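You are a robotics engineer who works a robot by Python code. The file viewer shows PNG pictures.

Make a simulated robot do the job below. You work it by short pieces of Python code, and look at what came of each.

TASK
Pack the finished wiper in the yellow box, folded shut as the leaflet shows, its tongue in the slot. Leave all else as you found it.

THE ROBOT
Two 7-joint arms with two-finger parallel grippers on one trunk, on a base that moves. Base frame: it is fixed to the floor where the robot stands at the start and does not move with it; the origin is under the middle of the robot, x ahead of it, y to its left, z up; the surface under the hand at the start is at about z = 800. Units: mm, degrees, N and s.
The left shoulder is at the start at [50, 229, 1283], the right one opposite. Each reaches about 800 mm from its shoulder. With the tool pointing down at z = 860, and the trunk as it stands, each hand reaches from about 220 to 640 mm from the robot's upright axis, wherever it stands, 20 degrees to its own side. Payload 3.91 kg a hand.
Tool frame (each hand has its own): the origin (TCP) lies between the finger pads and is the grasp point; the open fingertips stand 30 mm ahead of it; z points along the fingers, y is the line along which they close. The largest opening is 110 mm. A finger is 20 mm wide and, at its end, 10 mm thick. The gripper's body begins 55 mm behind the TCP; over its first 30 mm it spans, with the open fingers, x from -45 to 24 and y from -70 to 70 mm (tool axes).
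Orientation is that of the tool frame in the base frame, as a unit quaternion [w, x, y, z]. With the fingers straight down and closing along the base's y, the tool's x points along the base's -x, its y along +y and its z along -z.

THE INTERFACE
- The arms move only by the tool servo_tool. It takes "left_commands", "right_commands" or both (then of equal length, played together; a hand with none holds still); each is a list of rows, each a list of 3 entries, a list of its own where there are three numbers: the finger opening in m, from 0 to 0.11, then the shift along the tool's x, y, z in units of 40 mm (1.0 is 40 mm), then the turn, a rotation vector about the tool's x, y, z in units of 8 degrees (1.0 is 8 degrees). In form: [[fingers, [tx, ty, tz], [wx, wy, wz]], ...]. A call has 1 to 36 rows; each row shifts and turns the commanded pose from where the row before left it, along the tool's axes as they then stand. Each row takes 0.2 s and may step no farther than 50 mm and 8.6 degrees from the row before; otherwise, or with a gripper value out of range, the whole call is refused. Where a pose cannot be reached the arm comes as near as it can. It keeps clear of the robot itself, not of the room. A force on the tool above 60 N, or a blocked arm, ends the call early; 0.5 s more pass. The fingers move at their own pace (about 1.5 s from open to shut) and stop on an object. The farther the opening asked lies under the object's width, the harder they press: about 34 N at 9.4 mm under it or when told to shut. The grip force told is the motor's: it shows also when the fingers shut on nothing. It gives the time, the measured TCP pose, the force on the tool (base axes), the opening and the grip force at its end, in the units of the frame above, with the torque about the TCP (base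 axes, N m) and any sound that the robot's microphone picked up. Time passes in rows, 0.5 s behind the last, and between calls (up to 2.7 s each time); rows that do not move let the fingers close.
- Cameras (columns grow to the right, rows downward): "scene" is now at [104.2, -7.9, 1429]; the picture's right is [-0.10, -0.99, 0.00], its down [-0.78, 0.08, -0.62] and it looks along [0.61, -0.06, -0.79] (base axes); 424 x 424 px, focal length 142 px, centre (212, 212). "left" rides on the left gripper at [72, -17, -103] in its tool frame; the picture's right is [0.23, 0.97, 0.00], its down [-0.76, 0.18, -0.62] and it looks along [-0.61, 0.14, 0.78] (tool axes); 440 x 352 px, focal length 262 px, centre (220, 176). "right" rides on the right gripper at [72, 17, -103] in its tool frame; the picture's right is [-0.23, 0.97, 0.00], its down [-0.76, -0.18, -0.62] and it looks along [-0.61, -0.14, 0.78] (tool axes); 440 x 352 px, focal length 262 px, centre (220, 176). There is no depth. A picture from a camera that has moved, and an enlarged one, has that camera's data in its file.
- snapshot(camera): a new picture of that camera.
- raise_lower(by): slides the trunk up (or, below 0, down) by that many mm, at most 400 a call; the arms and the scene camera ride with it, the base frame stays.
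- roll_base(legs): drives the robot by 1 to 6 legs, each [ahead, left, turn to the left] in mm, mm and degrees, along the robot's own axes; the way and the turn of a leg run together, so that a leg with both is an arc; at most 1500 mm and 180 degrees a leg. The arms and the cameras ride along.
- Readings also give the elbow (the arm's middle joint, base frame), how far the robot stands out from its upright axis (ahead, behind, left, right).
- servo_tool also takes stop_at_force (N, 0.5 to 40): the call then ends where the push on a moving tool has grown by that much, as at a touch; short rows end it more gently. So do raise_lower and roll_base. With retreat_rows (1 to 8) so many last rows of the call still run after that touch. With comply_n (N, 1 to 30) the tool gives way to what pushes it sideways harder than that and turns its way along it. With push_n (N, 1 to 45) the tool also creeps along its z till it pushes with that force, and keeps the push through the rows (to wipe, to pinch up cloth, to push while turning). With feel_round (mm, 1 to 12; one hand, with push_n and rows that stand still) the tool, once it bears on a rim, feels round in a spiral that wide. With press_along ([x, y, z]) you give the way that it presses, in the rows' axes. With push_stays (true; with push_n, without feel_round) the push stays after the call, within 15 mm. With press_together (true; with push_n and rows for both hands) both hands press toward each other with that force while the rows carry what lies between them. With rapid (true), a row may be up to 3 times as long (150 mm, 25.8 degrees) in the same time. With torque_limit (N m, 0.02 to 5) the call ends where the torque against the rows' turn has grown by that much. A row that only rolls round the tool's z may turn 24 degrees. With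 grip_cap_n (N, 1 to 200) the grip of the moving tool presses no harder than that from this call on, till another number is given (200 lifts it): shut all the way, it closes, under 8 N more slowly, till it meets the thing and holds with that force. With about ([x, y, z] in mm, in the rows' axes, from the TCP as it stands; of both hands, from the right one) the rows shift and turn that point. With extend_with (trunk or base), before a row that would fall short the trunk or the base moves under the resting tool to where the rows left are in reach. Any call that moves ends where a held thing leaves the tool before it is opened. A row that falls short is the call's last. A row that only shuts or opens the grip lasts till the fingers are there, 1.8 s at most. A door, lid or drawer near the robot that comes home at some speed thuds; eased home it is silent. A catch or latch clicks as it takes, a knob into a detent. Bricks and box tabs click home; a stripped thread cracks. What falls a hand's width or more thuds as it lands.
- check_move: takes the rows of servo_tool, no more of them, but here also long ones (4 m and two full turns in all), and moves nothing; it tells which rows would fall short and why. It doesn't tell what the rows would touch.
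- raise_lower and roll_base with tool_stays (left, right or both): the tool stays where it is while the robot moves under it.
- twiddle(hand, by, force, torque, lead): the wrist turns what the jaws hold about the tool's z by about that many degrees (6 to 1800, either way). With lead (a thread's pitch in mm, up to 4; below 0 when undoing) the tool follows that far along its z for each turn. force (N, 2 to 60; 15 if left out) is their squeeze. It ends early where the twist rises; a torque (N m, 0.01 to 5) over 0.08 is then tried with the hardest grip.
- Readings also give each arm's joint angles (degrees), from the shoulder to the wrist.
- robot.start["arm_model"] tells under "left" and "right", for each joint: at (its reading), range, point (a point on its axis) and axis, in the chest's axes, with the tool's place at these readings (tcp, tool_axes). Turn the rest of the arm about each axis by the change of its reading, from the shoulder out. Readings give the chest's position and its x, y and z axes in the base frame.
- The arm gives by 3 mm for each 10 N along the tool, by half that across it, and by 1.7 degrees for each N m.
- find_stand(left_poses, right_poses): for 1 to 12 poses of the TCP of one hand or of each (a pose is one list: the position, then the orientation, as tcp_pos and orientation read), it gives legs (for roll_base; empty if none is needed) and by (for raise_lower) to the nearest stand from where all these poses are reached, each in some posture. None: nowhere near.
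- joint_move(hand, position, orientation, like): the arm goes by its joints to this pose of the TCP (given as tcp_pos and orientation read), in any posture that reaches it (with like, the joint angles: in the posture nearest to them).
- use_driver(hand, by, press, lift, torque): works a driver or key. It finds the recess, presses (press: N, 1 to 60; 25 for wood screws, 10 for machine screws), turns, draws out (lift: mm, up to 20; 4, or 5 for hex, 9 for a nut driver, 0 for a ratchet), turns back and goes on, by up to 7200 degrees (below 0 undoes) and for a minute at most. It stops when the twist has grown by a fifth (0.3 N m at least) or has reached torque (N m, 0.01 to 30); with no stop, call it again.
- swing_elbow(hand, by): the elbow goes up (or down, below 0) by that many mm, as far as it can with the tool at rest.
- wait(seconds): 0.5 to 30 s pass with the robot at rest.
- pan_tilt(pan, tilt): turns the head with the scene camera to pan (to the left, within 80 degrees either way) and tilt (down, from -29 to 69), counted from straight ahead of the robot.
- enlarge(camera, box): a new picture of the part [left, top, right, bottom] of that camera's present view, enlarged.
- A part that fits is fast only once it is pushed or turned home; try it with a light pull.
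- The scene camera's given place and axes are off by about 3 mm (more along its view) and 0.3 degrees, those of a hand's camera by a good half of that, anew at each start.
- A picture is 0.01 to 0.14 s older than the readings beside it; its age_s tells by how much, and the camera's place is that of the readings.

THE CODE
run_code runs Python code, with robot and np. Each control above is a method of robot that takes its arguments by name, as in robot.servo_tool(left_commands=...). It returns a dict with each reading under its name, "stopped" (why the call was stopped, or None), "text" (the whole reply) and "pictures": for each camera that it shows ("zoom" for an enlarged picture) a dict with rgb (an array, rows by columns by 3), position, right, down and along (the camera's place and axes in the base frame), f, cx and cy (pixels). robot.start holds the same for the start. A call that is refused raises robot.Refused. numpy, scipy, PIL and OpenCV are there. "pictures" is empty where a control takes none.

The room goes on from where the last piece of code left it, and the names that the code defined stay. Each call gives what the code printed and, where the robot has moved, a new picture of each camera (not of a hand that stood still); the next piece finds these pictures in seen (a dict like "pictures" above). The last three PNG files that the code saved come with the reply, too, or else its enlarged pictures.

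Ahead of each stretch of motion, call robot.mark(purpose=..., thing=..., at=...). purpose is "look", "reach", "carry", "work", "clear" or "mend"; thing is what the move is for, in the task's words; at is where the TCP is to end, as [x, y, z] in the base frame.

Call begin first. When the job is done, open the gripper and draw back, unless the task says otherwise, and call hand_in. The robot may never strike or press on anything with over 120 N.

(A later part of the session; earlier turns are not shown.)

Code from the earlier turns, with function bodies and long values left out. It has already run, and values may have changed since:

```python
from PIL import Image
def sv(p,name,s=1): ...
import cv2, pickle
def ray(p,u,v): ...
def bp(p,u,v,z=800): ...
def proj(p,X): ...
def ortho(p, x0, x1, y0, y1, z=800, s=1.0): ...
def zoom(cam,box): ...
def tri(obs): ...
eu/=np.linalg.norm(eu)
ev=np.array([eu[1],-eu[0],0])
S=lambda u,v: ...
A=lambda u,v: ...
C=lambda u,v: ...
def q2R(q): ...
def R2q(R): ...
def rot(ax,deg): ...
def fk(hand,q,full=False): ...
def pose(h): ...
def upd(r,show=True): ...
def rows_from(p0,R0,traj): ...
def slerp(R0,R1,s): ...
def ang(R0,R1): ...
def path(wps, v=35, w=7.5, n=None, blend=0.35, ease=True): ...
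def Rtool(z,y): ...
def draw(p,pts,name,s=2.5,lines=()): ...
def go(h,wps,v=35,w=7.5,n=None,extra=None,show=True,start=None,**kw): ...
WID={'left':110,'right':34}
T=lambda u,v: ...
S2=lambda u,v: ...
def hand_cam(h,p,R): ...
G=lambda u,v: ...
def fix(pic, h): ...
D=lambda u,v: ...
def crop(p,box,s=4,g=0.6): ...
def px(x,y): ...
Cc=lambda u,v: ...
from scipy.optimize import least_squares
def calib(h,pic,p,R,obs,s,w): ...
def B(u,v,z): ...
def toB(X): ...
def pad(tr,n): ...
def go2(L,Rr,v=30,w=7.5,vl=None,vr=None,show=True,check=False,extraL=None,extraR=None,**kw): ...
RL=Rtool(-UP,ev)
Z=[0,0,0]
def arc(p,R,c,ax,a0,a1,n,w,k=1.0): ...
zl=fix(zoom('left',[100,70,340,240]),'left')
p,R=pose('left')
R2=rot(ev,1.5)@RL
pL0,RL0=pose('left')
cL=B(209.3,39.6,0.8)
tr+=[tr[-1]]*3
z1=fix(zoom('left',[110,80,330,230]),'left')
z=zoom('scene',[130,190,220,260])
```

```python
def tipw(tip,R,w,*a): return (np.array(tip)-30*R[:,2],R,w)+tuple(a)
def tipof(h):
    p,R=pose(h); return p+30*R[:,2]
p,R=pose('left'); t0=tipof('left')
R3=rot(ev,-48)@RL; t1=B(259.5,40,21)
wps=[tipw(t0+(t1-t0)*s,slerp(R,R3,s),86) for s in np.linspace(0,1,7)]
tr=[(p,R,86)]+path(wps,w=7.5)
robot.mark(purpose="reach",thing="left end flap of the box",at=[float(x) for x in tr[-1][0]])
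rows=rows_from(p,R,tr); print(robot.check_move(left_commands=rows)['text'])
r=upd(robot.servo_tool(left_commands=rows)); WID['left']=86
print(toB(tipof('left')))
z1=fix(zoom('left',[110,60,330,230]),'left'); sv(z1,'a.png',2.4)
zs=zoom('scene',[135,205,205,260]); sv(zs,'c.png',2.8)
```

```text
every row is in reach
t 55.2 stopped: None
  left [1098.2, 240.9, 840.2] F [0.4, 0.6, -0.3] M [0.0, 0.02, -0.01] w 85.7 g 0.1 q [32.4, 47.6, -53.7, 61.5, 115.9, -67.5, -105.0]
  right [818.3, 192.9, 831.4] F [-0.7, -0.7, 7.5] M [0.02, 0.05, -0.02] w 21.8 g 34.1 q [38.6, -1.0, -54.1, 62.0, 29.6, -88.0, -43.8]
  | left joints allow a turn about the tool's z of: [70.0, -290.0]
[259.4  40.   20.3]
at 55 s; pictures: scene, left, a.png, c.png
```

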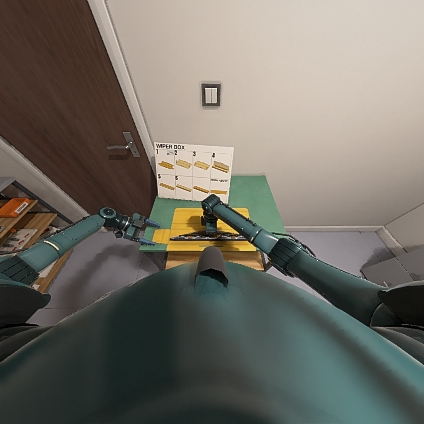

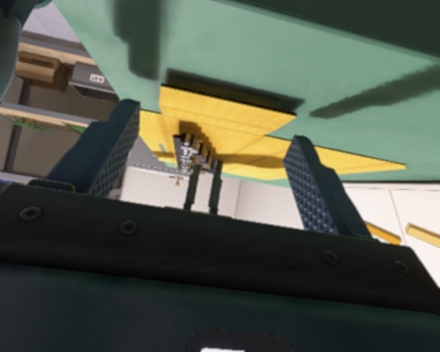

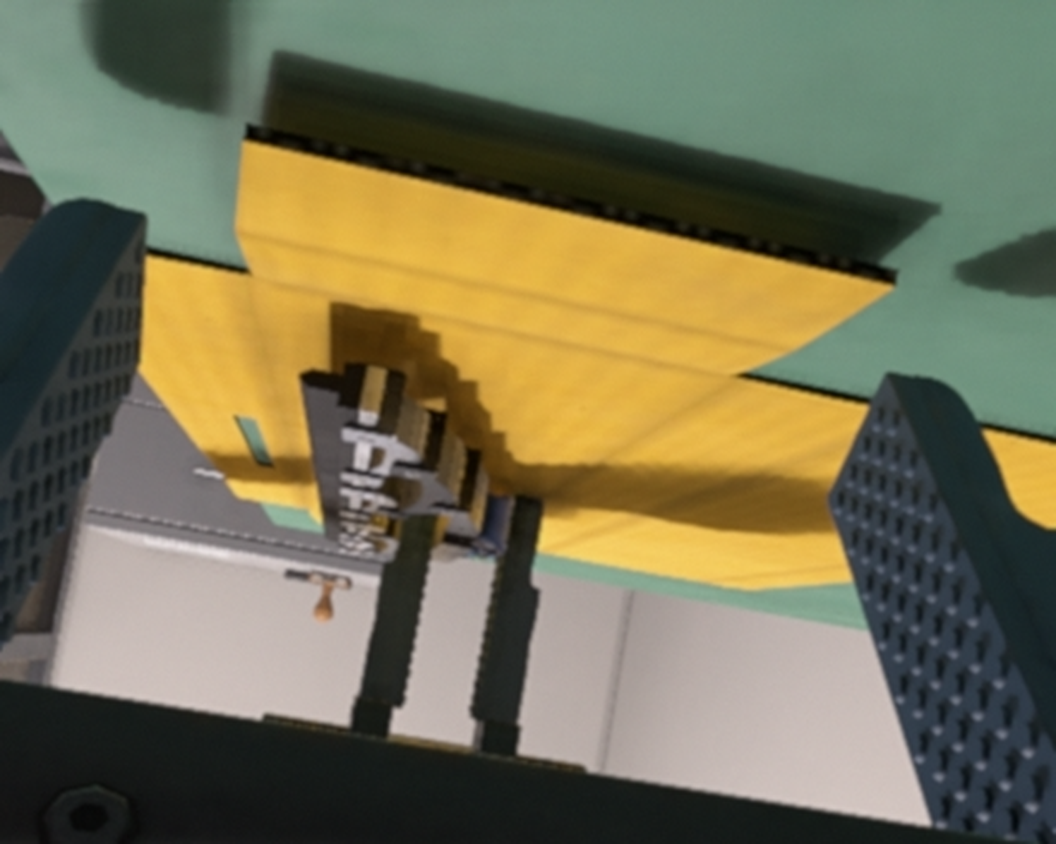

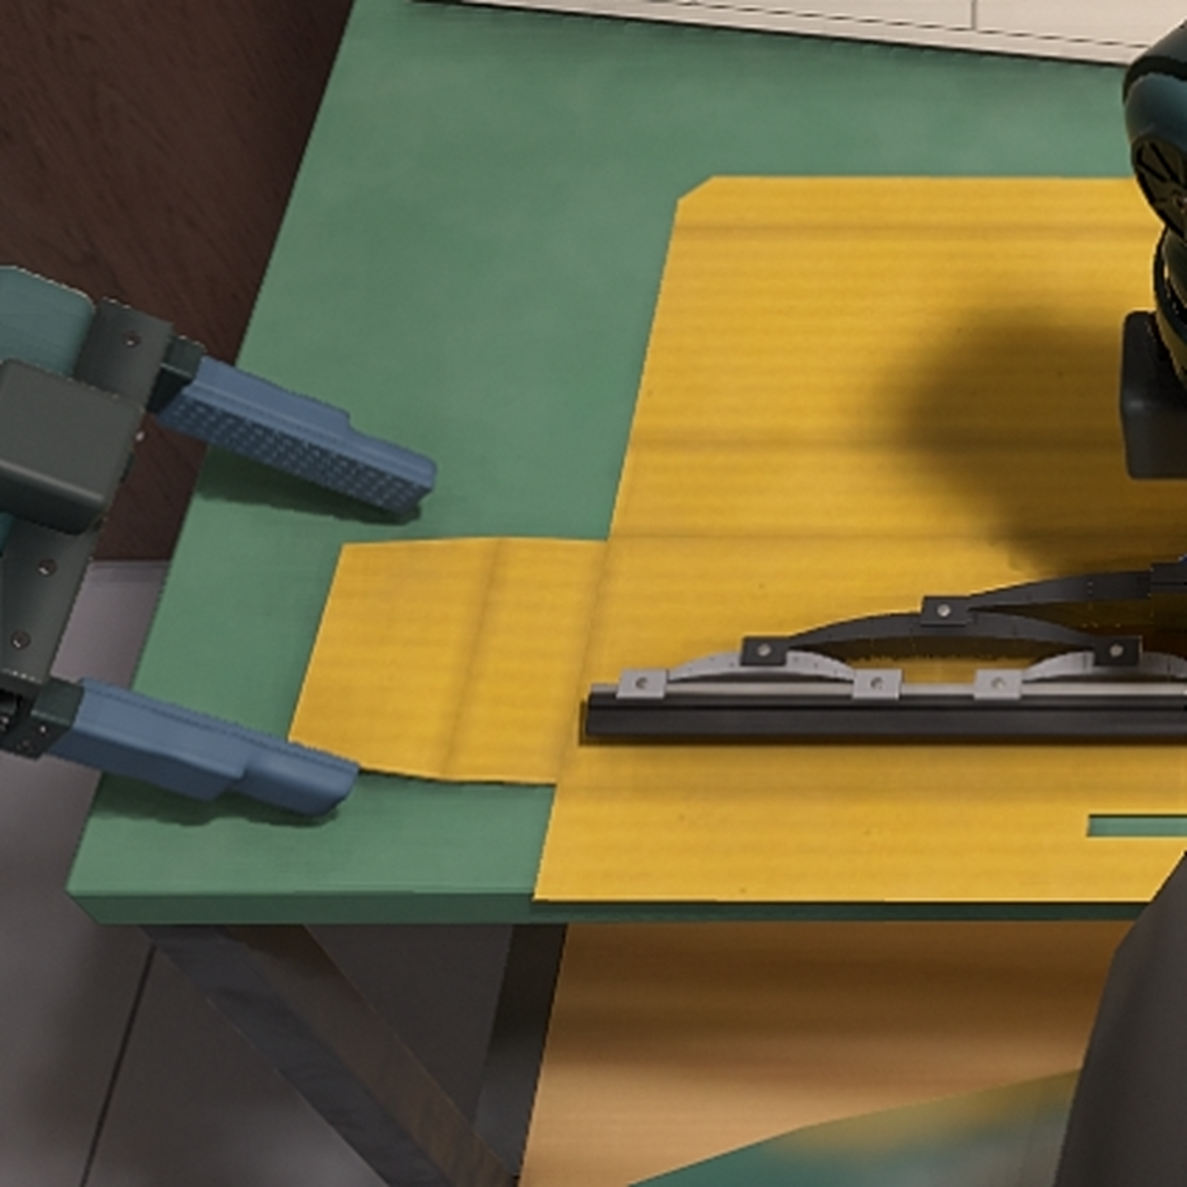

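```python
def bpp(p,u,v,P0,n):
    d=ray(p,u,v); t=((P0-p['position'])@n)/(d@n); return p['position']+t*d
for n,uv,u0 in [('Df',(243,141),285),('Db',(893,284),285),('Ef',(236,232),240.5),('Eb',(790,354),240.5),('BF',(249,273),209.5),('BK',(740,376),209.5)]:
    print(n,toB(bpp(z1,uv[0]/2.4,uv[1]/2.4,B(u0,0,0),eu)))
# scene camera offset from known flat points
for n,uv in {'BF':(556,784),'BK':(607,541),'F':(534,900),'Df':(288,741),'Db':(343,545),'Ef':(441,777),'Eb':(500,538)}.items():
    print(n,[toB(bp(zs,uv[0]/2.8,uv[1]/2.8,800+h)) for h in (1.5,6,12)])
```

```text
Df [285.    8.9   8.1]
Db [285.   76.3   7.9]
Ef [240.5   3.9   4.1]
Eb [240.5  81.    4.6]
BF [209.5   2.8   1. ]
BK [209.5  83.2   1.1]
BF [array([207.5,  -0.9,   1.5]), array([206. ,  -3.1,   6. ]), array([204.,  -6.,  12.])]
BK [array([206.9,  78.4,   1.5]), array([205.4,  75.7,   6. ]), array([203.4,  72.1,  12. ])]
F [array([207.1, -35.2,   1.5]), array([205.6, -37.1,   6. ]), array([203.6, -39.6,  12. ])]
Df [array([286.4,  12.7,   1.5]), array([284.3,  10.4,   6. ]), array([281.6,   7.4,  12. ])]
Db [array([286.3,  77.4,   1.5]), array([284.2,  74.7,   6. ]), array([281.5,  71.1,  12. ])]
Ef [array([240.3,   1.3,   1.5]), array([238.6,  -0.8,   6. ]), array([236.3,  -3.7,  12. ])]
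Eb [array([239.4,  79.6,   1.5]), array([237.7,  76.9,   6. ]), array([235.4,  73.2,  12. ])]
at 55 s; pictures: none, as the robot has not moved
```

```python
p,R=pose('left')
tr=path([(p,R,86),tipw(B(262.5,42,8.8),R3,86)],v=7)
tr+=[(tr[-1][0],R3,69)]
r=upd(robot.servo_tool(left_commands=rows_from(p,R,tr))); WID['left']=69
print(toB(tipof('left')))
z1=fix(zoom('left',[110,60,330,230]),'left'); sv(z1,'a.png',2.4)
```

```text
t 56.7 stopped: None
  left [1102.7, 239.5, 827.2] F [2.2, 1.5, -0.1] M [0.01, -0.04, -0.02] w 71.9 g 11.6 q [32.7, 45.9, -53.8, 58.2, 115.2, -67.8, -106.7]
  right [818.4, 192.8, 831.4] F [-1.3, -0.7, 7.1] M [0.04, 0.03, -0.01] w 21.8 g 33.8 q [38.6, -1.0, -54.1, 62.0, 29.6, -88.0, -43.8]
  | left joints allow a turn about the tool's z of: [60.0, -290.0]
[264.   41.9   7. ]
at 57 s; pictures: scene, left, a.png
```

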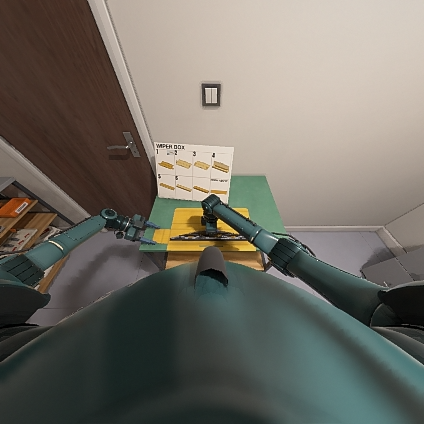

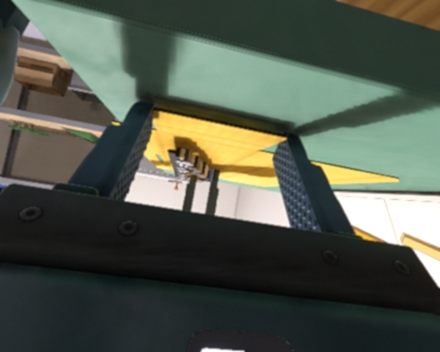

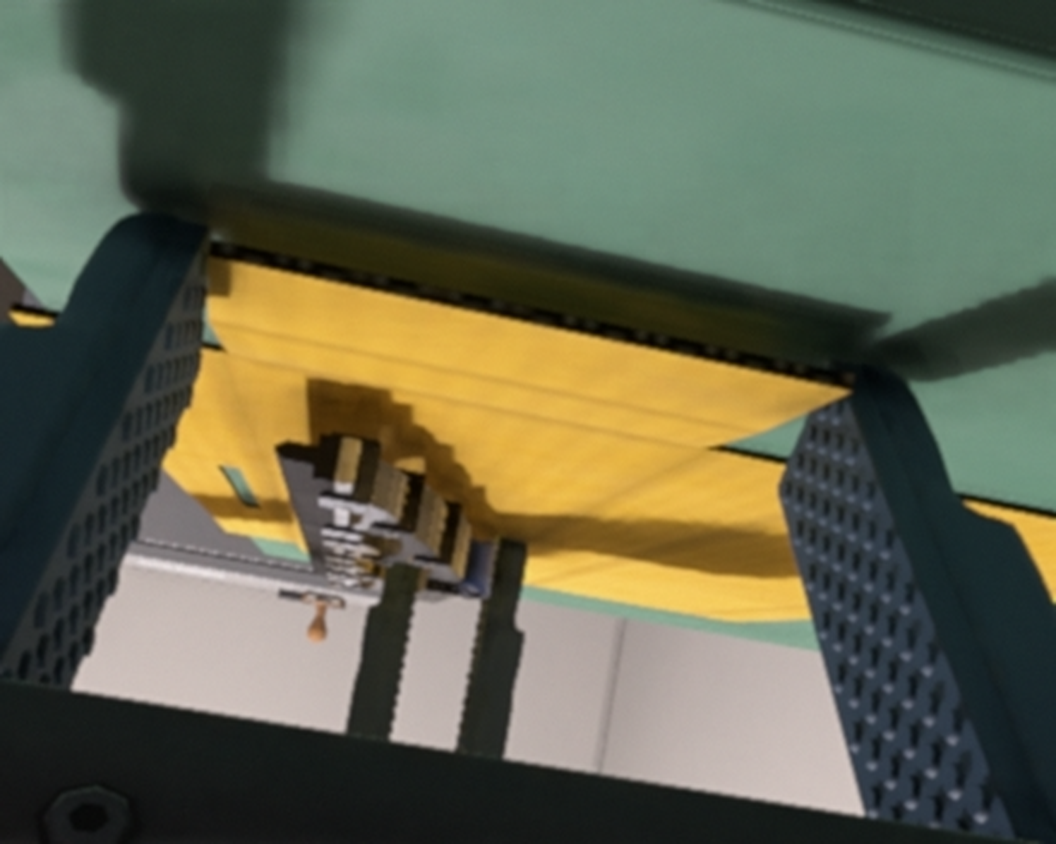

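```python
def chain(sg,c_u,al,be,a,v,E=31.0,z0=0.8):
    u=c_u+E*np.cos(np.radians(al))+a*np.cos(np.radians(al+be)); z=z0+E*np.sin(np.radians(al))+a*np.sin(np.radians(al+be))
    return B(sg*u,v,z)
def chain_tr(sg,c_u,keys,a,v,piv,w,Rbase,step=6.0):
    out=[]
    for k0,k1 in zip(keys[:-1],keys[1:]):
        k0=np.array(k0,float);k1=np.array(k1,float); d=k1-k0
        n=int(np.ceil(max(abs(d[0]),abs(d[0]+d[1]),abs(d[1]),abs(d[2]))/step))
        for s in np.linspace(0,1,n+1)[1:]:
            al,be,le=k0+s*d; R=rot(ev,sg*le)@Rbase
            out.append((chain(sg,c_u,al,be,a,v)-R@piv,R,w))
    return out
p,R=pose('left'); aL=26.5; vL=41.9
pivL=R.T@(chain(1,209.5,5.2,0,aL,vL)-p); print(pivL)
robot.mark(purpose="work",thing="left end wall of the box",at=[float(x) for x in B(205,42,85)])
tr=chain_tr(1,209.5,[(5.2,0,-48),(14,5,-37),(58,12,10),(80,12,13)],aL,vL,pivL,69,RL,5)
tr+=[tr[-1]]*5
rows=rows_from(p,R,tr); print(len(rows),robot.check_move(left_commands=rows)['text'])
r=upd(robot.servo_tool(left_commands=rows)); CMD={'left':tr[-1][:2]}
print(toB(pose('left')[0]),toB(tr[-1][0]))
z1=fix(zoom('left',[110,60,330,230]),'left'); sv(z1,'a.png',2.4)
zs=zoom('scene',[135,195,205,260]); sv(zs,'c.png',2.8)
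```

```text
[2.62514331e+00 2.10366010e-02 2.85945910e+01]
24 every row is in reach
t 58.4 stopped: stopped in row 7 (left hand): the held thing left the tool; the commanded pose is now the measured one
  left [1088.2, 237.8, 850.8] F [-0.3, 0.0, -0.3] M [-0.01, 0.01, -0.03] w 68.7 g 0.0 q [39.8, 52.5, -64.4, 78.9, 94.5, -60.1, -78.8]
  right [818.4, 192.9, 831.4] F [-0.4, -0.9, 6.5] M [0.06, -0.02, -0.02] w 21.8 g 34.2 q [38.6, -1.0, -54.0, 62.2, 29.6, -88.1, -43.8]
  | left joints allow a turn about the tool's z of: [90.0, -250.0]
  | stopped in row 7 (left hand): the held thing left the tool; the commanded pose is now the measured one
[271.5  42.1  50.8] [205.   41.9  85.1]
at 58 s; pictures: scene, left, a.png, c.png
```

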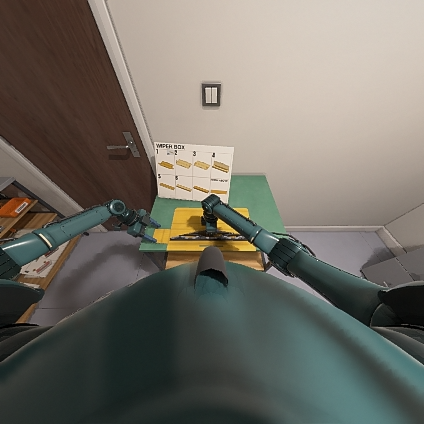

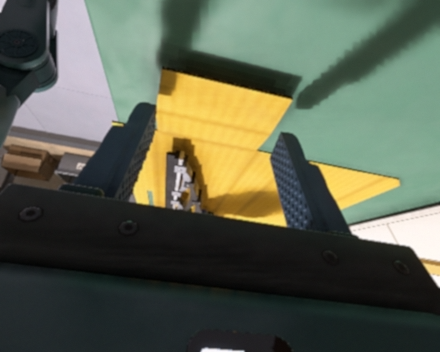

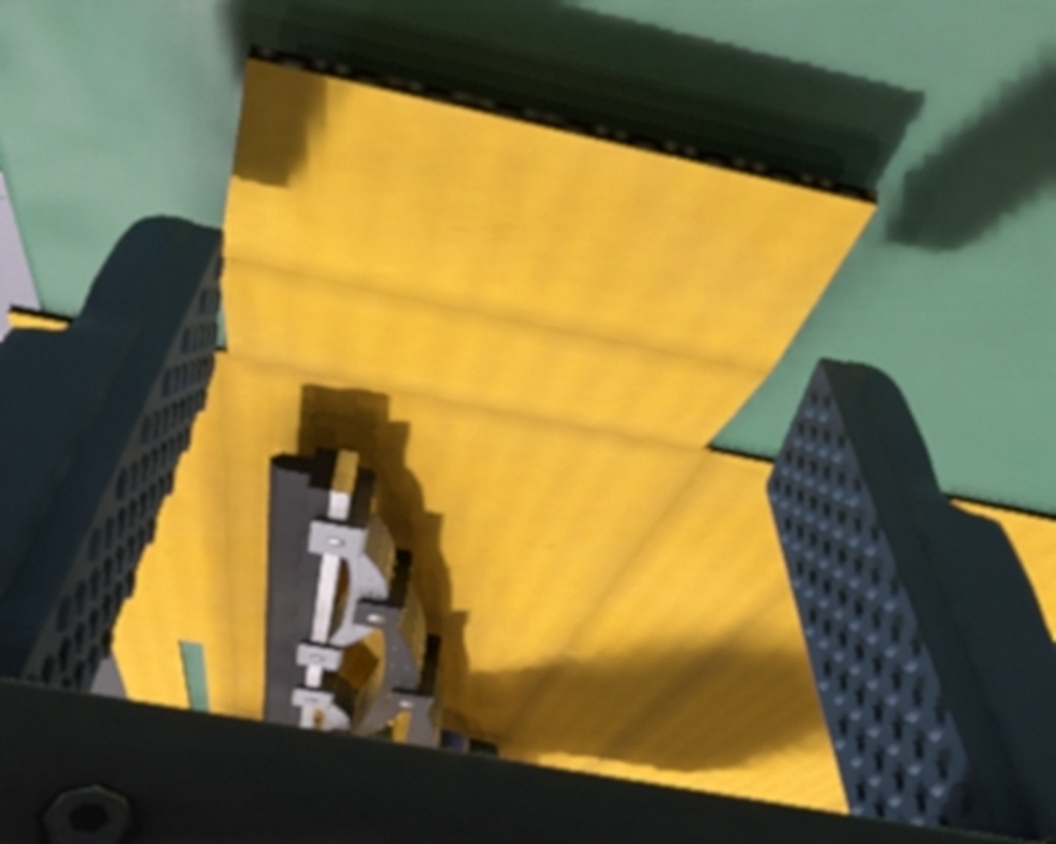

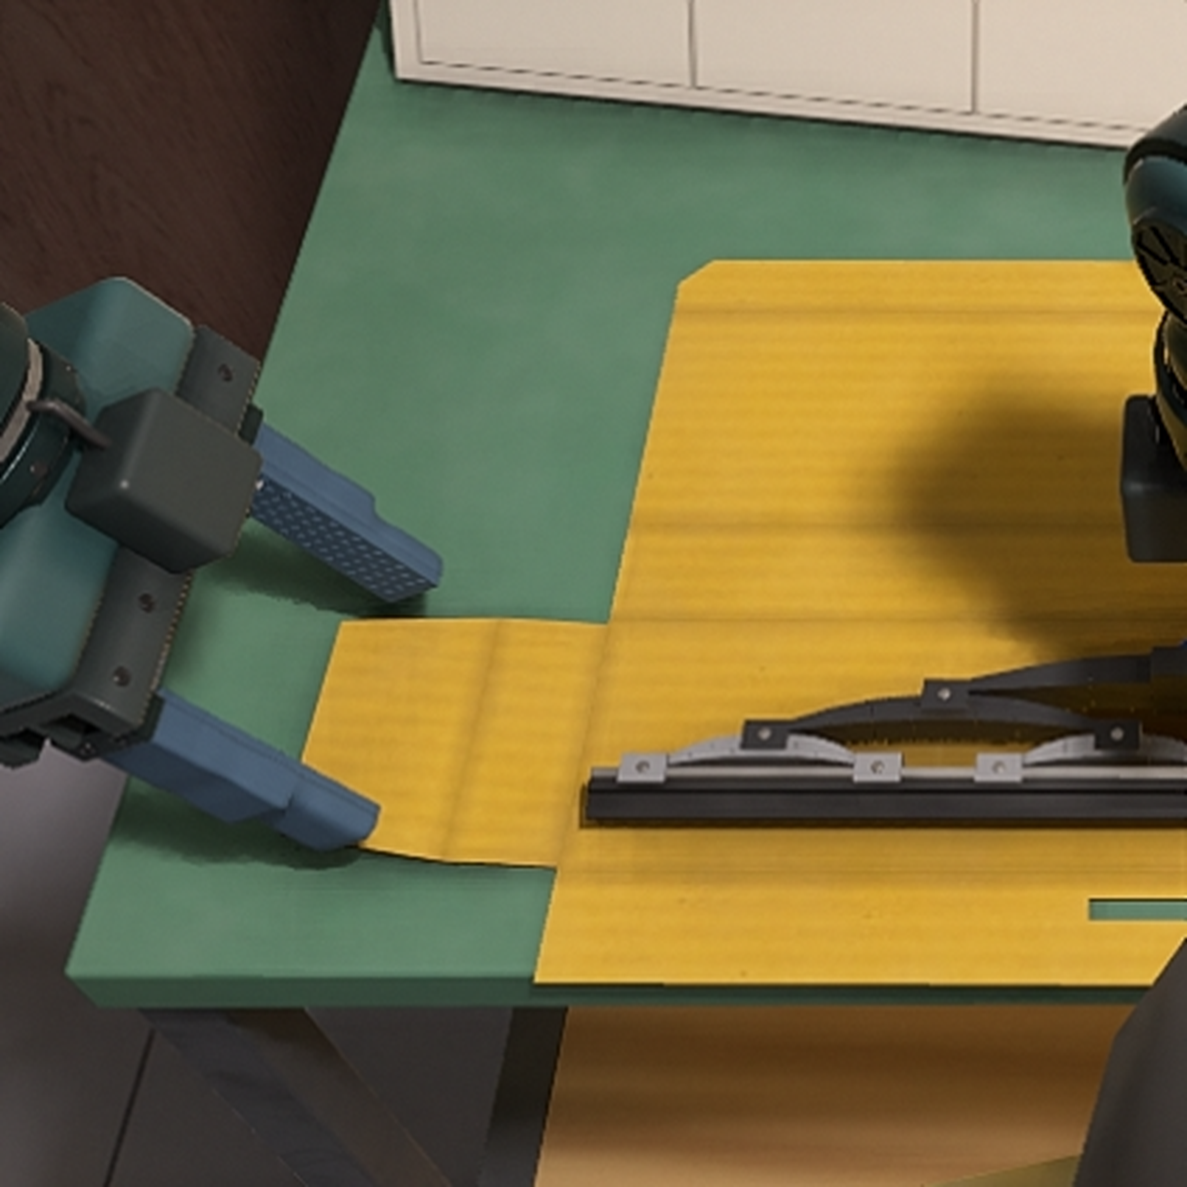

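```python
for n,uv,u0 in [('Df',(247,58),284.7),('Db',(877,205),284.7),('Ef',(222,257),240.3),('Eb',(769,373),240.3),('BF',(226,351),209.5),('BK',(709,447),209.5)]:
    print(n,toB(bpp(z1,uv[0]/2.4,uv[1]/2.4,B(u0,0,0),eu)))
p,R=pose('left')
R3=rot(ev,-38)@RL
robot.mark(purpose="mend",thing="left end flap of the box",at=[float(x) for x in tipw(B(263,42,7),R3,0)[0]])
tr=[(p,R,85)]+path([(p,R,85),tipw(B(262.5,42,7.6),R3,85)],v=7,w=3)
tr+=[(tr[-1][0],R3,66)]
r=upd(robot.servo_tool(left_commands=rows_from(p,R,tr))); WID['left']=66
print(toB(tipof('left')))
z1=fix(zoom('left',[110,60,330,230]),'left'); sv(z1,'a.png',2.4)
```

```text
Df [284.7   8.2  11.7]
Db [284.7  76.2  11.7]
Ef [240.3   3.4   5.3]
Eb [240.3  81.    5.4]
BF [209.5   2.5   1.3]
BK [209.5  82.4   1.1]
t 61.1 stopped: None
  left [1101.2, 239.2, 831.3] F [3.4, -0.1, 0.0] M [0.0, -0.02, 0.0] w 71.4 g 19.3 q [35.3, 49.8, -59.3, 68.4, 106.0, -61.5, -94.5]
  right [818.4, 192.9, 831.4] F [-1.4, -0.5, 7.5] M [0.05, 0.04, -0.01] w 21.8 g 34.6 q [38.6, -1.0, -54.0, 62.1, 29.6, -88.1, -43.8]
  | left joints allow a turn about the tool's z of: [70.0, -270.0]
[266.3  42.    7.5]
at 61 s; pictures: scene, left, a.png
```

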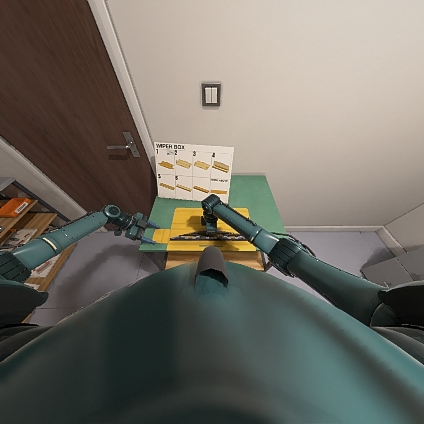

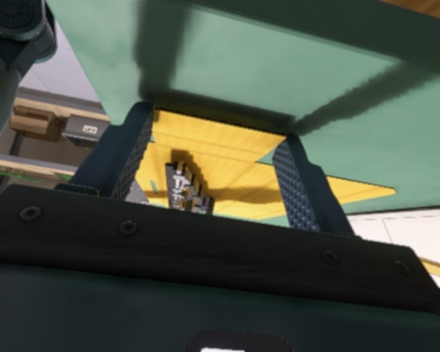

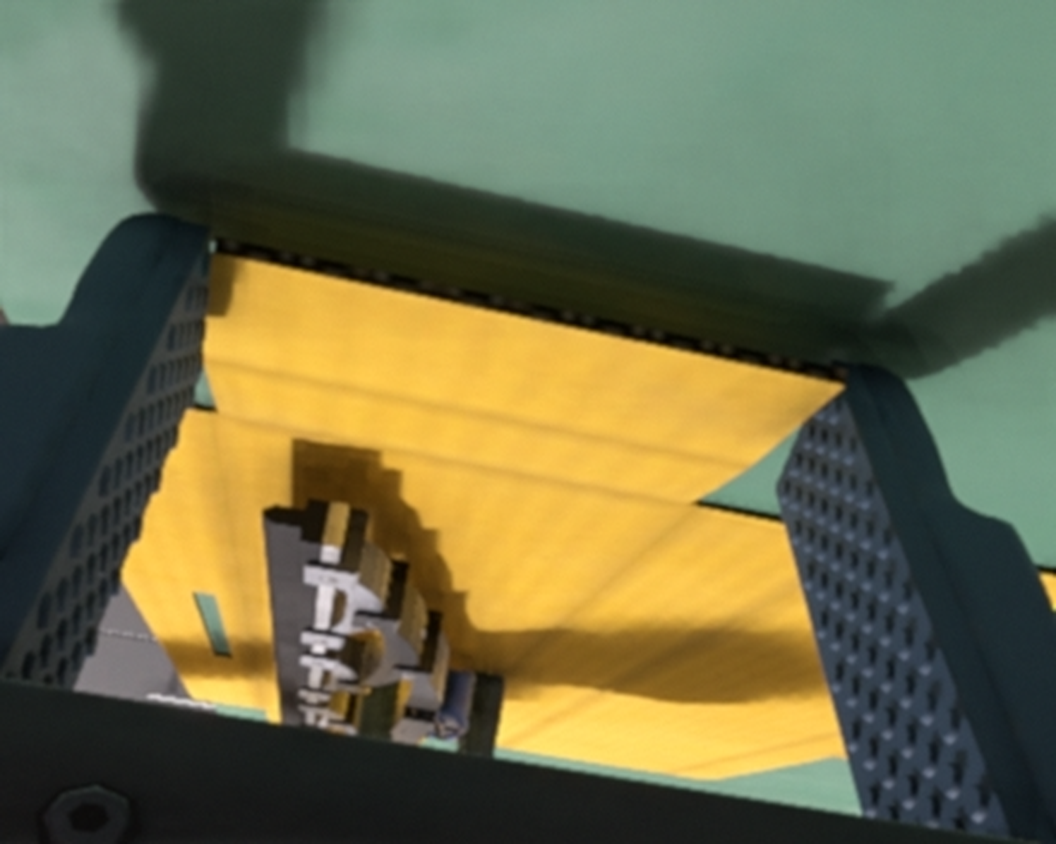

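```python
p,R=pose('left'); aL=28; vL=42
pivL=R.T@(chain(1,209.5,7.7,0.5,aL,vL)-p); print(pivL)
robot.mark(purpose="work",thing="left end wall of the box",at=[float(x) for x in B(250,42,70)])
tr=chain_tr(1,209.5,[(7.7,0.5,-38),(17,8,-21),(30,24,6)],aL,vL,pivL,66,RL,2.2)
tr+=[tr[-1]]*4
rows=rows_from(p,R,tr); print(len(rows))
r=upd(robot.servo_tool(left_commands=rows)); CMD={'left':tr[-1][:2]}
print(toB(pose('left')[0]),toB(tr[-1][0]))
z1=fix(zoom('left',[110,60,330,230]),'left'); sv(z1,'a.png',2.4)
zs=zoom('scene',[135,195,205,260]); sv(zs,'c.png',2.4)
```

```text
[ 4.34879361e-01 -5.04949662e-03  2.78911280e+01]
26
t 63.7 stopped: stopped in row 12 (left hand): the held thing left the tool; the commanded pose is now the measured one
  left [1084.4, 237.4, 851.7] F [-0.3, -0.3, -0.3] M [-0.03, -0.01, -0.05] w 65.9 g 0.0 q [43.5, 51.2, -68.5, 84.0, 80.2, -63.1, -64.5]
  right [818.2, 192.9, 831.4] F [-1.4, 0.3, 7.4] M [0.03, 0.03, -0.05] w 21.8 g 33.7 q [38.6, -1.0, -54.0, 62.1, 29.6, -88.1, -43.8]
  | left joints allow a turn about the tool's z of: [100.0, -240.0]
  | stopped in row 12 (left hand): the held thing left the tool; the commanded pose is now the measured one
[267.7  42.2  51.7] [249.5  42.   66.6]
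at 64 s; pictures: scene, left, a.png, c.png
```

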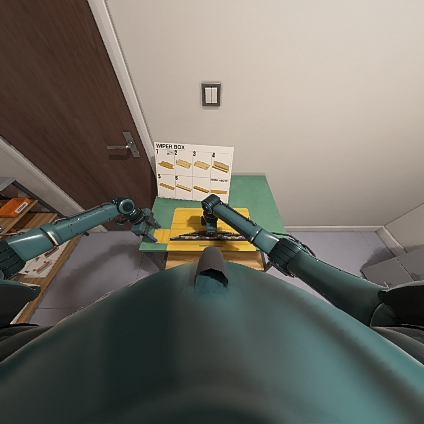

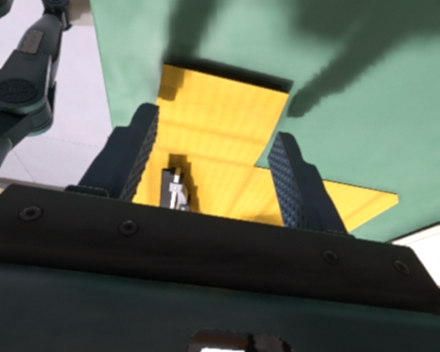

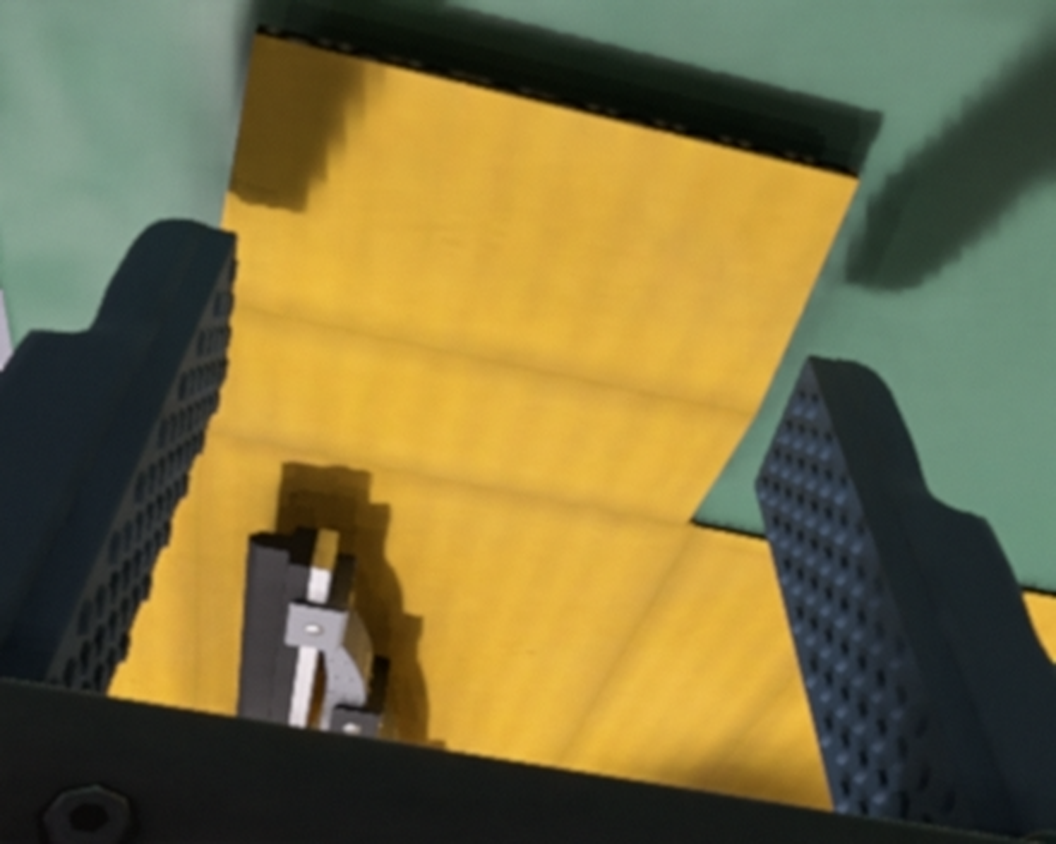

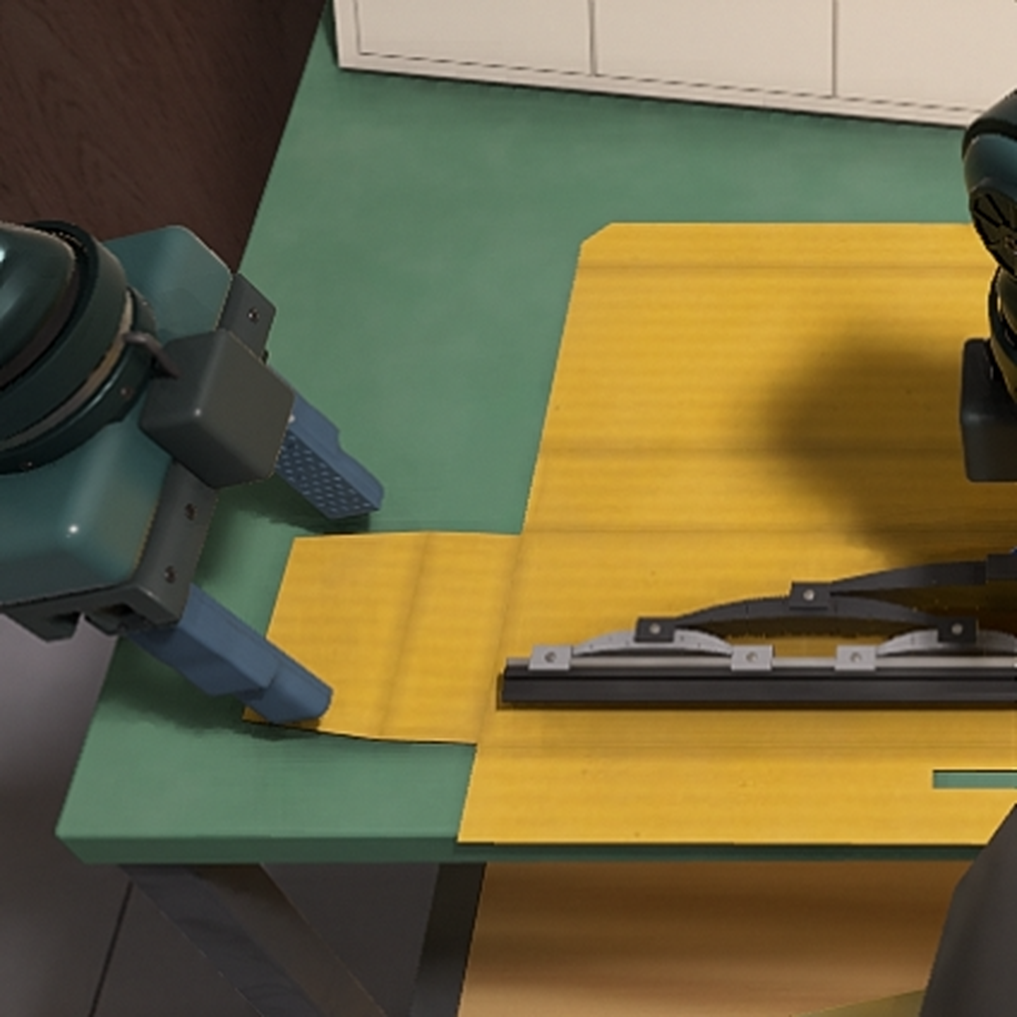

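```python
for n,uv,u0 in [('Df',(256,34),285.3),('Db',(858,179),285.3),('Eb',(757,412),240.4),('BK',(692,521),209.5)]:
    print(n,toB(bpp(z1,uv[0]/2.4,uv[1]/2.4,B(u0,0,0),eu)))
p,R=pose('left')
R2=rot(ev,2)@RL
robot.mark(purpose="mend",thing="left end flap of the box",at=[float(x) for x in B(279,42,30)])
tr=[(p,R,85)]+path([(p,R,85),(B(278,42,37),R2,85),(B(278,42,33),R2,85)],v=8,w=4)
tr+=[(B(278,42,33-1.0*k),R2,85) for k in range(1,8)]
r=upd(robot.servo_tool(left_commands=rows_from(p,R,tr),stop_at_force=3.5))
print(toB(pose('left')[0]))
r=upd(robot.servo_tool(left_commands=[[0.067,Z,Z]]))
WID['left']=67
print(toB(pose('left')[0]))
z1=fix(zoom('left',[110,80,330,230]),'left'); sv(z1,'b.png',2.4)
```

```text
Df [285.3   9.3   8.1]
Db [285.3  77.2   8.1]
Eb [240.4  82.7   3.5]
BK [209.5  83.4   1.1]
t 67.3 stopped: stopped in row 15 (left hand): the force on the tool changed by as much as was asked; the commanded pose now lies on the row's line, as far along as the tool got
  left [1092.5, 238.0, 830.2] F [-0.6, 0.5, 0.3] M [0.01, 0.03, 0.01] w 84.9 g 0.0 q [47.0, 46.0, -75.7, 84.5, 60.2, -71.4, -49.3]
  right [818.2, 192.9, 831.4] F [-1.4, -1.1, 7.0] M [0.04, 0.02, 0.02] w 21.8 g 33.6 q [38.6, -1.0, -54.0, 62.1, 29.6, -88.1, -43.8]
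  | left joints allow a turn about the tool's z of: [130.0, -270.0]
  | stopped in row 15 (left hand): the force on the tool changed by as much as was asked; the commanded pose now lies on the row's line, as far along as the tool got
[275.8  42.4  30.2]
t 68.7 stopped: None
  left [1092.5, 238.4, 830.0] F [0.5, 2.8, -1.1] M [-0.08, -0.03, -0.01] w 70.9 g 14.9 q [47.0, 46.0, -75.7, 84.5, 60.2, -71.4, -49.4]
  right [818.2, 192.8, 831.4] F [-0.2, -1.0, 6.2] M [0.08, 0.0, -0.01] w 21.8 g 33.9 q [38.6, -1.0, -54.0, 62.1, 29.6, -88.0, -43.8]
  | left joints allow a turn about the tool's z of: [130.0, -270.0]
[275.9  42.   30. ]
at 69 s; pictures: scene, left, b.png
```

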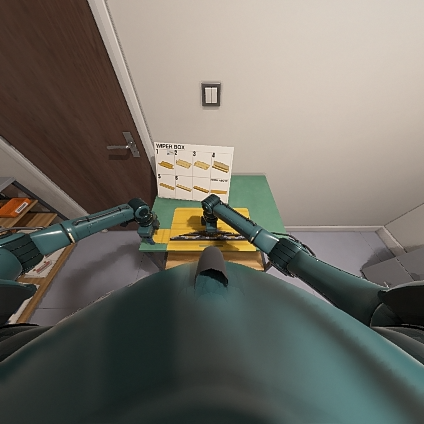

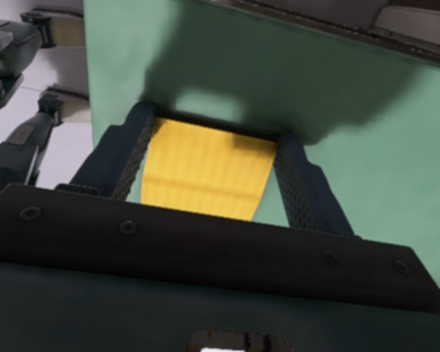

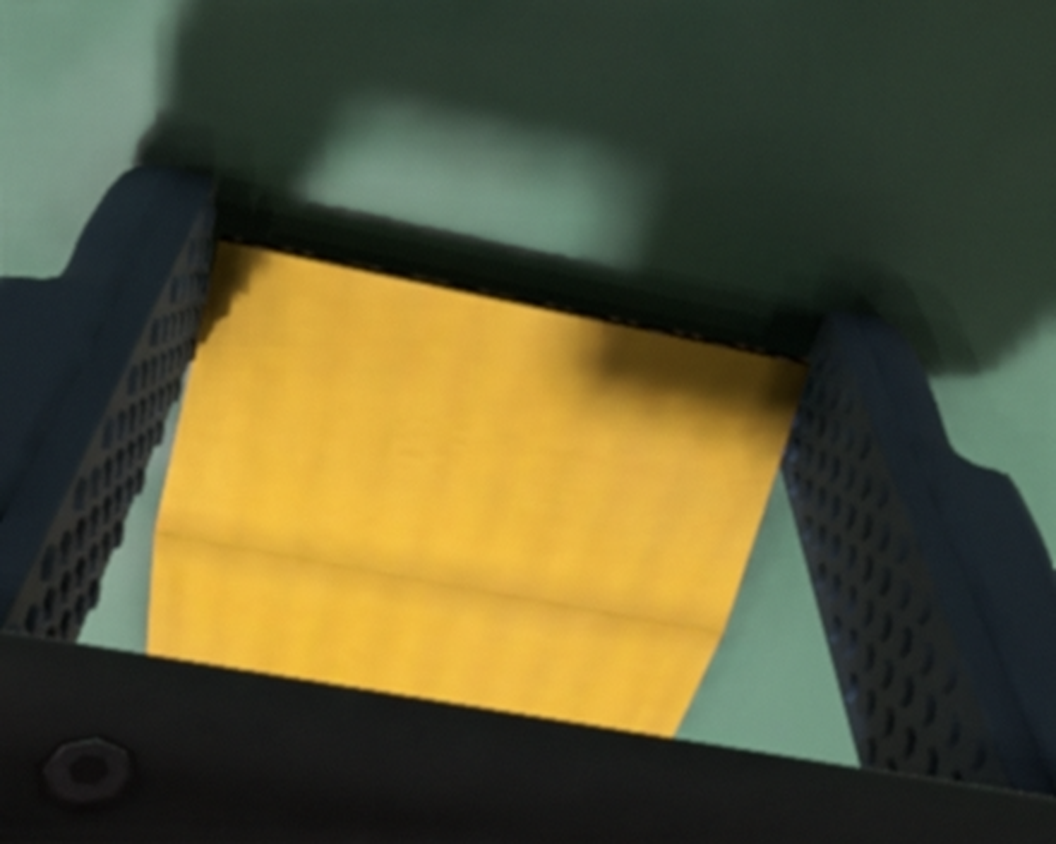

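```python
p,R=pose('left'); aL=27.5; vL=42.2
pivL=R.T@(chain(1,209.5,4.8,0,aL,vL)-p); print(pivL)
robot.mark(purpose="work",thing="left end wall of the box",at=[float(x) for x in B(225,42,80)])
tr=chain_tr(1,209.5,[(4.8,0,2),(30,0,25),(50,0,31),(68,0,31)],aL,vL,pivL,67,RL,2.6)
tr+=[tr[-1]]*5
rows=rows_from(p,R,tr); print(len(rows),robot.check_move(left_commands=rows)['text'])
r=upd(robot.servo_tool(left_commands=rows)); CMD={'left':tr[-1][:2]}
print(toB(pose('left')[0]),toB(tr[-1][0]))
z1=fix(zoom('left',[110,60,330,230]),'left'); sv(z1,'a.png',2.4)
zs=zoom('scene',[135,195,205,260]); sv(zs,'c.png',2.4)
```

```text
[-8.91092602  0.16372578 24.01659997]
30 every row is in reach
t 74.7 stopped: None
  left [1046.2, 233.4, 883.2] F [4.7, 0.6, 5.0] M [0.05, -0.16, -0.07] w 70.9 g 15.0 q [55.4, 30.3, -84.7, 85.9, 44.1, -102.7, -31.8]
  right [818.4, 192.6, 831.4] F [-1.1, -2.6, 8.3] M [0.02, 0.04, -0.01] w 21.8 g 34.1 q [38.6, -1.0, -54.0, 62.1, 29.5, -88.0, -43.8]
  | left joints allow a turn about the tool's z of: [150.0, -250.0]
[229.3  42.4  83.2] [226.7  42.   80.2]
at 75 s; pictures: scene, left, a.png, c.png
```

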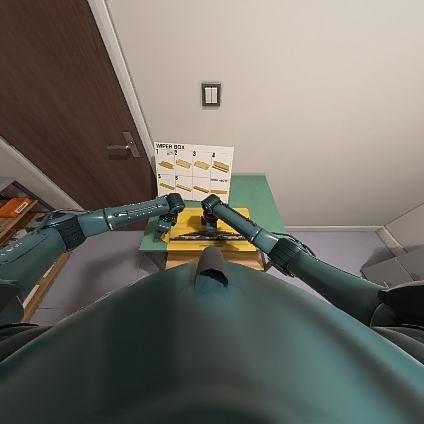

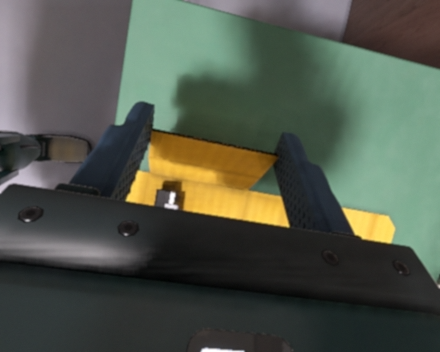

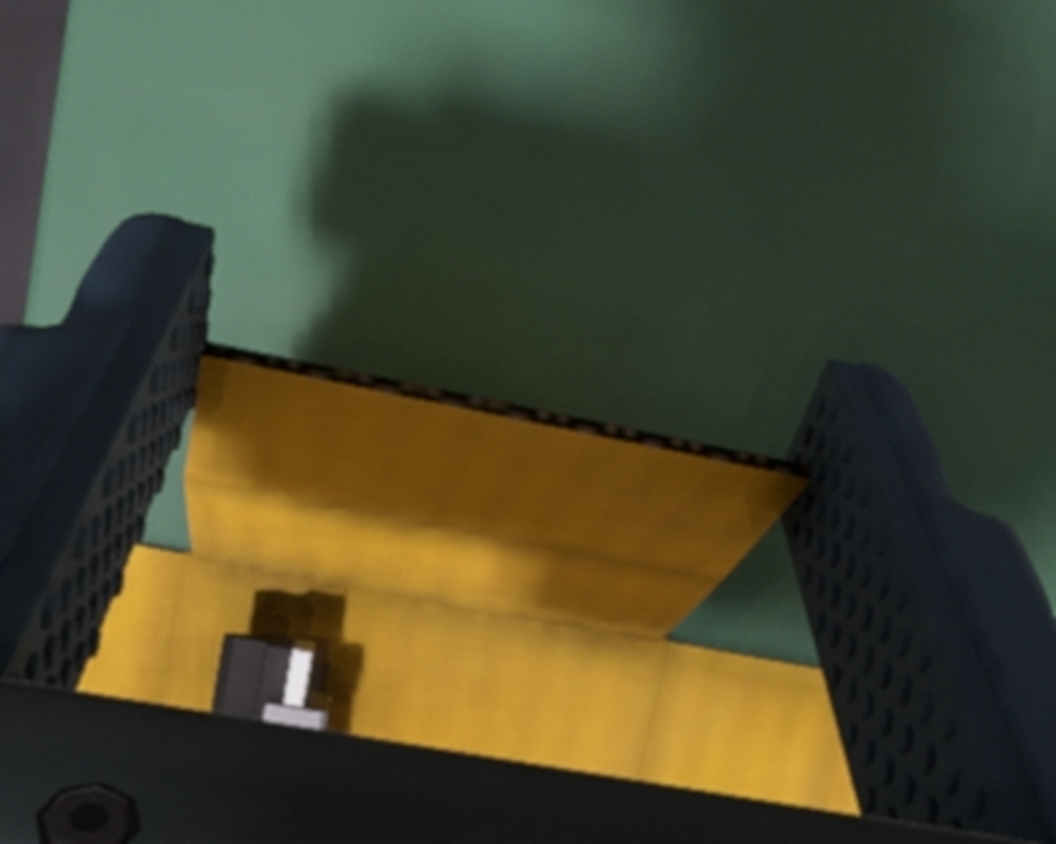

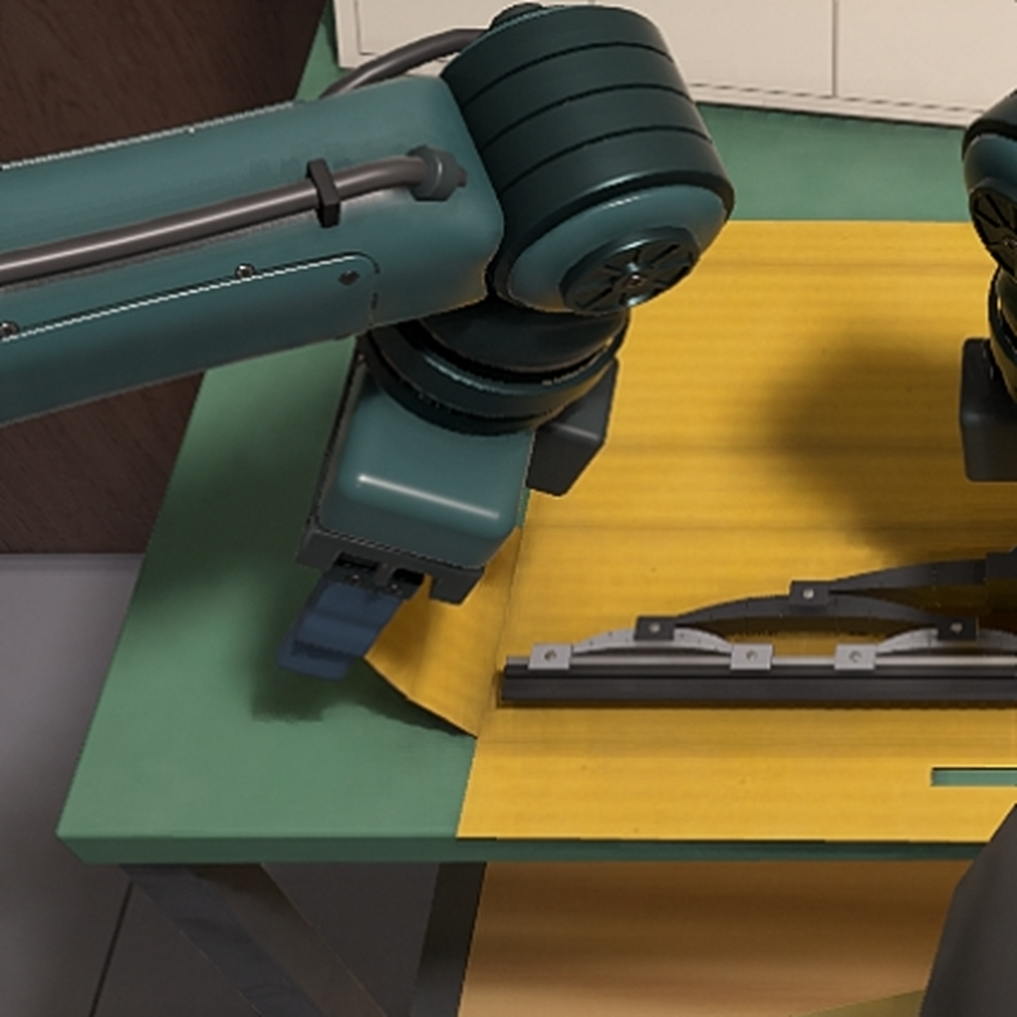

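```python
DIM=dict(L=208.7,W=79.6,E=31.0,D=45.3,F=34.0,K=36.2,Ld=83.2,P=22.6,T=12.5)
BX=dict(du=0.5,dv=1.5,yaw=0.3,eL=65,dL=0,eR=0,dR=0,f=0,k=0,l=0,p=0,t=0,roll=0)
def model(s):
    d=DIM; P={}; c=lambda a:np.cos(np.radians(a)); sn=lambda a:np.sin(np.radians(a)); z0=1.2
    for sg,n in((1,'L'),(-1,'R')):
        e=s['e'+n]; dd=e+s['d'+n]
        u1=d['L']+d['E']*c(e); z1=z0+d['E']*sn(e); u2=u1+d['D']*c(dd); z2=z1+d['D']*sn(dd)
        P['Bf'+n]=(sg*d['L'],0,z0); P['Bb'+n]=(sg*d['L'],d['W'],z0)
        P['Ef'+n]=(sg*u1,0.4,z1); P['Eb'+n]=(sg*u1,d['W']-0.4,z1)
        P['Df'+n]=(sg*u2,5.7,z2); P['Db'+n]=(sg*u2,d['W']-5.7,z2)
        f=s['f']; P['F'+n]=(sg*d['L'],-d['F']*c(f),z0+d['F']*sn(f))
        P['S0'+n]=(sg*56.5,-9*c(f),z0+9*sn(f)); P['S1'+n]=(sg*56.5,-15.2*c(f),z0+15.2*sn(f))
        a=s['k']; v=d['W']+d['K']*c(a); z=z0+d['K']*sn(a); P['K'+n]=(sg*d['L'],v,z)
        a+=s['l']; v+=d['Ld']*c(a); z+=d['Ld']*sn(a); P['L'+n]=(sg*d['L'],v,z)
        a+=s['p']; P['P0'+n]=(sg*d['L'],v+12.5*c(a),z+12.5*sn(a)); v+=d['P']*c(a); z+=d['P']*sn(a); P['P1'+n]=(sg*(d['L']-10.3),v,z); P['T0'+n]=(sg*55.4,v,z)
        a+=s['t']; P['T1'+n]=(sg*55.4,v+6.3*c(a),z+6.3*sn(a)); P['T2'+n]=(sg*49,v+d['T']*c(a),z+d['T']*sn(a))
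    out={}
    for k,(u,v,z) in P.items():
        v,z=v*c(s['roll'])-z*sn(s['roll']),v*sn(s['roll'])+z*c(s['roll'])
        y=s['yaw']; out[k]=B(u*c(y)-v*sn(y)+s['du'],u*sn(y)+v*c(y)+s['dv'],z)
    return out
EDGES=[('BfL','BfR'),('BbL','BbR'),('FL','FR'),('KL','KR'),('LL','LR'),('P1L','P1R'),('T2L','T2R'),('S0L','S0R'),('S1L','S1R')]
for n in'LR': EDGES+=[(a+n,b+n) for a,b in[('Bf','Bb'),('Bf','Ef'),('Bb','Eb'),('Ef','Eb'),('Ef','Df'),('Eb','Db'),('Df','Db'),('Bf','F'),('Bb','K'),('K','L'),('L','P0'),('P0','P1'),('T0','T1'),('T1','T2'),('S0','S1')]]
def fit(obs,free,s0=None,verbose=True,prior=None):
    s0=dict(s0 or BX)
    def res(x):
        s=dict(s0); s.update(zip(free,x)); M=model(s); o=[]
        for pic,sc,pts in obs:
            for k,uv in pts.items():
                dist=(M[k]-pic['position'])@pic['along']
                o+=list((proj(pic,M[k])-np.array(uv)/sc)*dist/pic['f'])
        return o+[(a-s0[k])*0.003 for k,a in zip(free,x)]
    so=least_squares(res,[s0[k] for k in free]); s0.update(zip(free,[float(a) for a in so.x]))
    if verbose: print({k:round(s0[k],1) for k in free},'res mm',np.round(so.fun[:-len(free)],1))
    return s0
def over(pic,s,name,sc=2.4,g=0.8):
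    im=cv2.resize((255*(pic['rgb']/255.)**g).astype(np.uint8),None,fx=sc,fy=sc,interpolation=cv2.INTER_CUBIC).copy(); M=model(s)
    for a,b in EDGES:
        pts=[M[a]+(M[b]-M[a])*t for t in np.linspace(0,1,9)]
        for X,Y in zip(pts[:-1],pts[1:]):
            if min((X-pic['position'])@pic['along'],(Y-pic['position'])@pic['along'])<20: continue
            ua=proj(pic,X)*sc; ub=proj(pic,Y)*sc; cv2.line(im,tuple(int(round(x)) for x in ua),tuple(int(round(x)) for x in ub),(255,0,0),1,cv2.LINE_AA)
    Image.fromarray(im).save(name)
s=fit([(z1,2.4,{'DfL':(200,355),'DbL':(808,481),'EfL':(188,478),'EbL':(738,578),'BfL':(190,552),'BbL':(667,638)})],['du','dv','eL','dL'])
s2=fit([(zs,2.4,{'EfL':(411,701),'BfL':(476,737),'FL':(456,838),'S0L':(932,768)})],['du','dv','eL','yaw'])
```

```text
{'du': 2.7, 'dv': 4.4, 'eL': 62.8, 'dL': 5.7} res mm [ 1.2  0.3  0.3 -0.   0.3 -0.1 -2.3  0.   1.1 -0.1 -0.7 -0.3]
{'du': -0.4, 'dv': -1.9, 'eL': 63.4, 'yaw': 0.7} res mm [-0.2 -0.6 -0.3  0.7 -0.7 -0.2  1.2 -0.1]
at 75 s; pictures: none, as the robot has not moved
```

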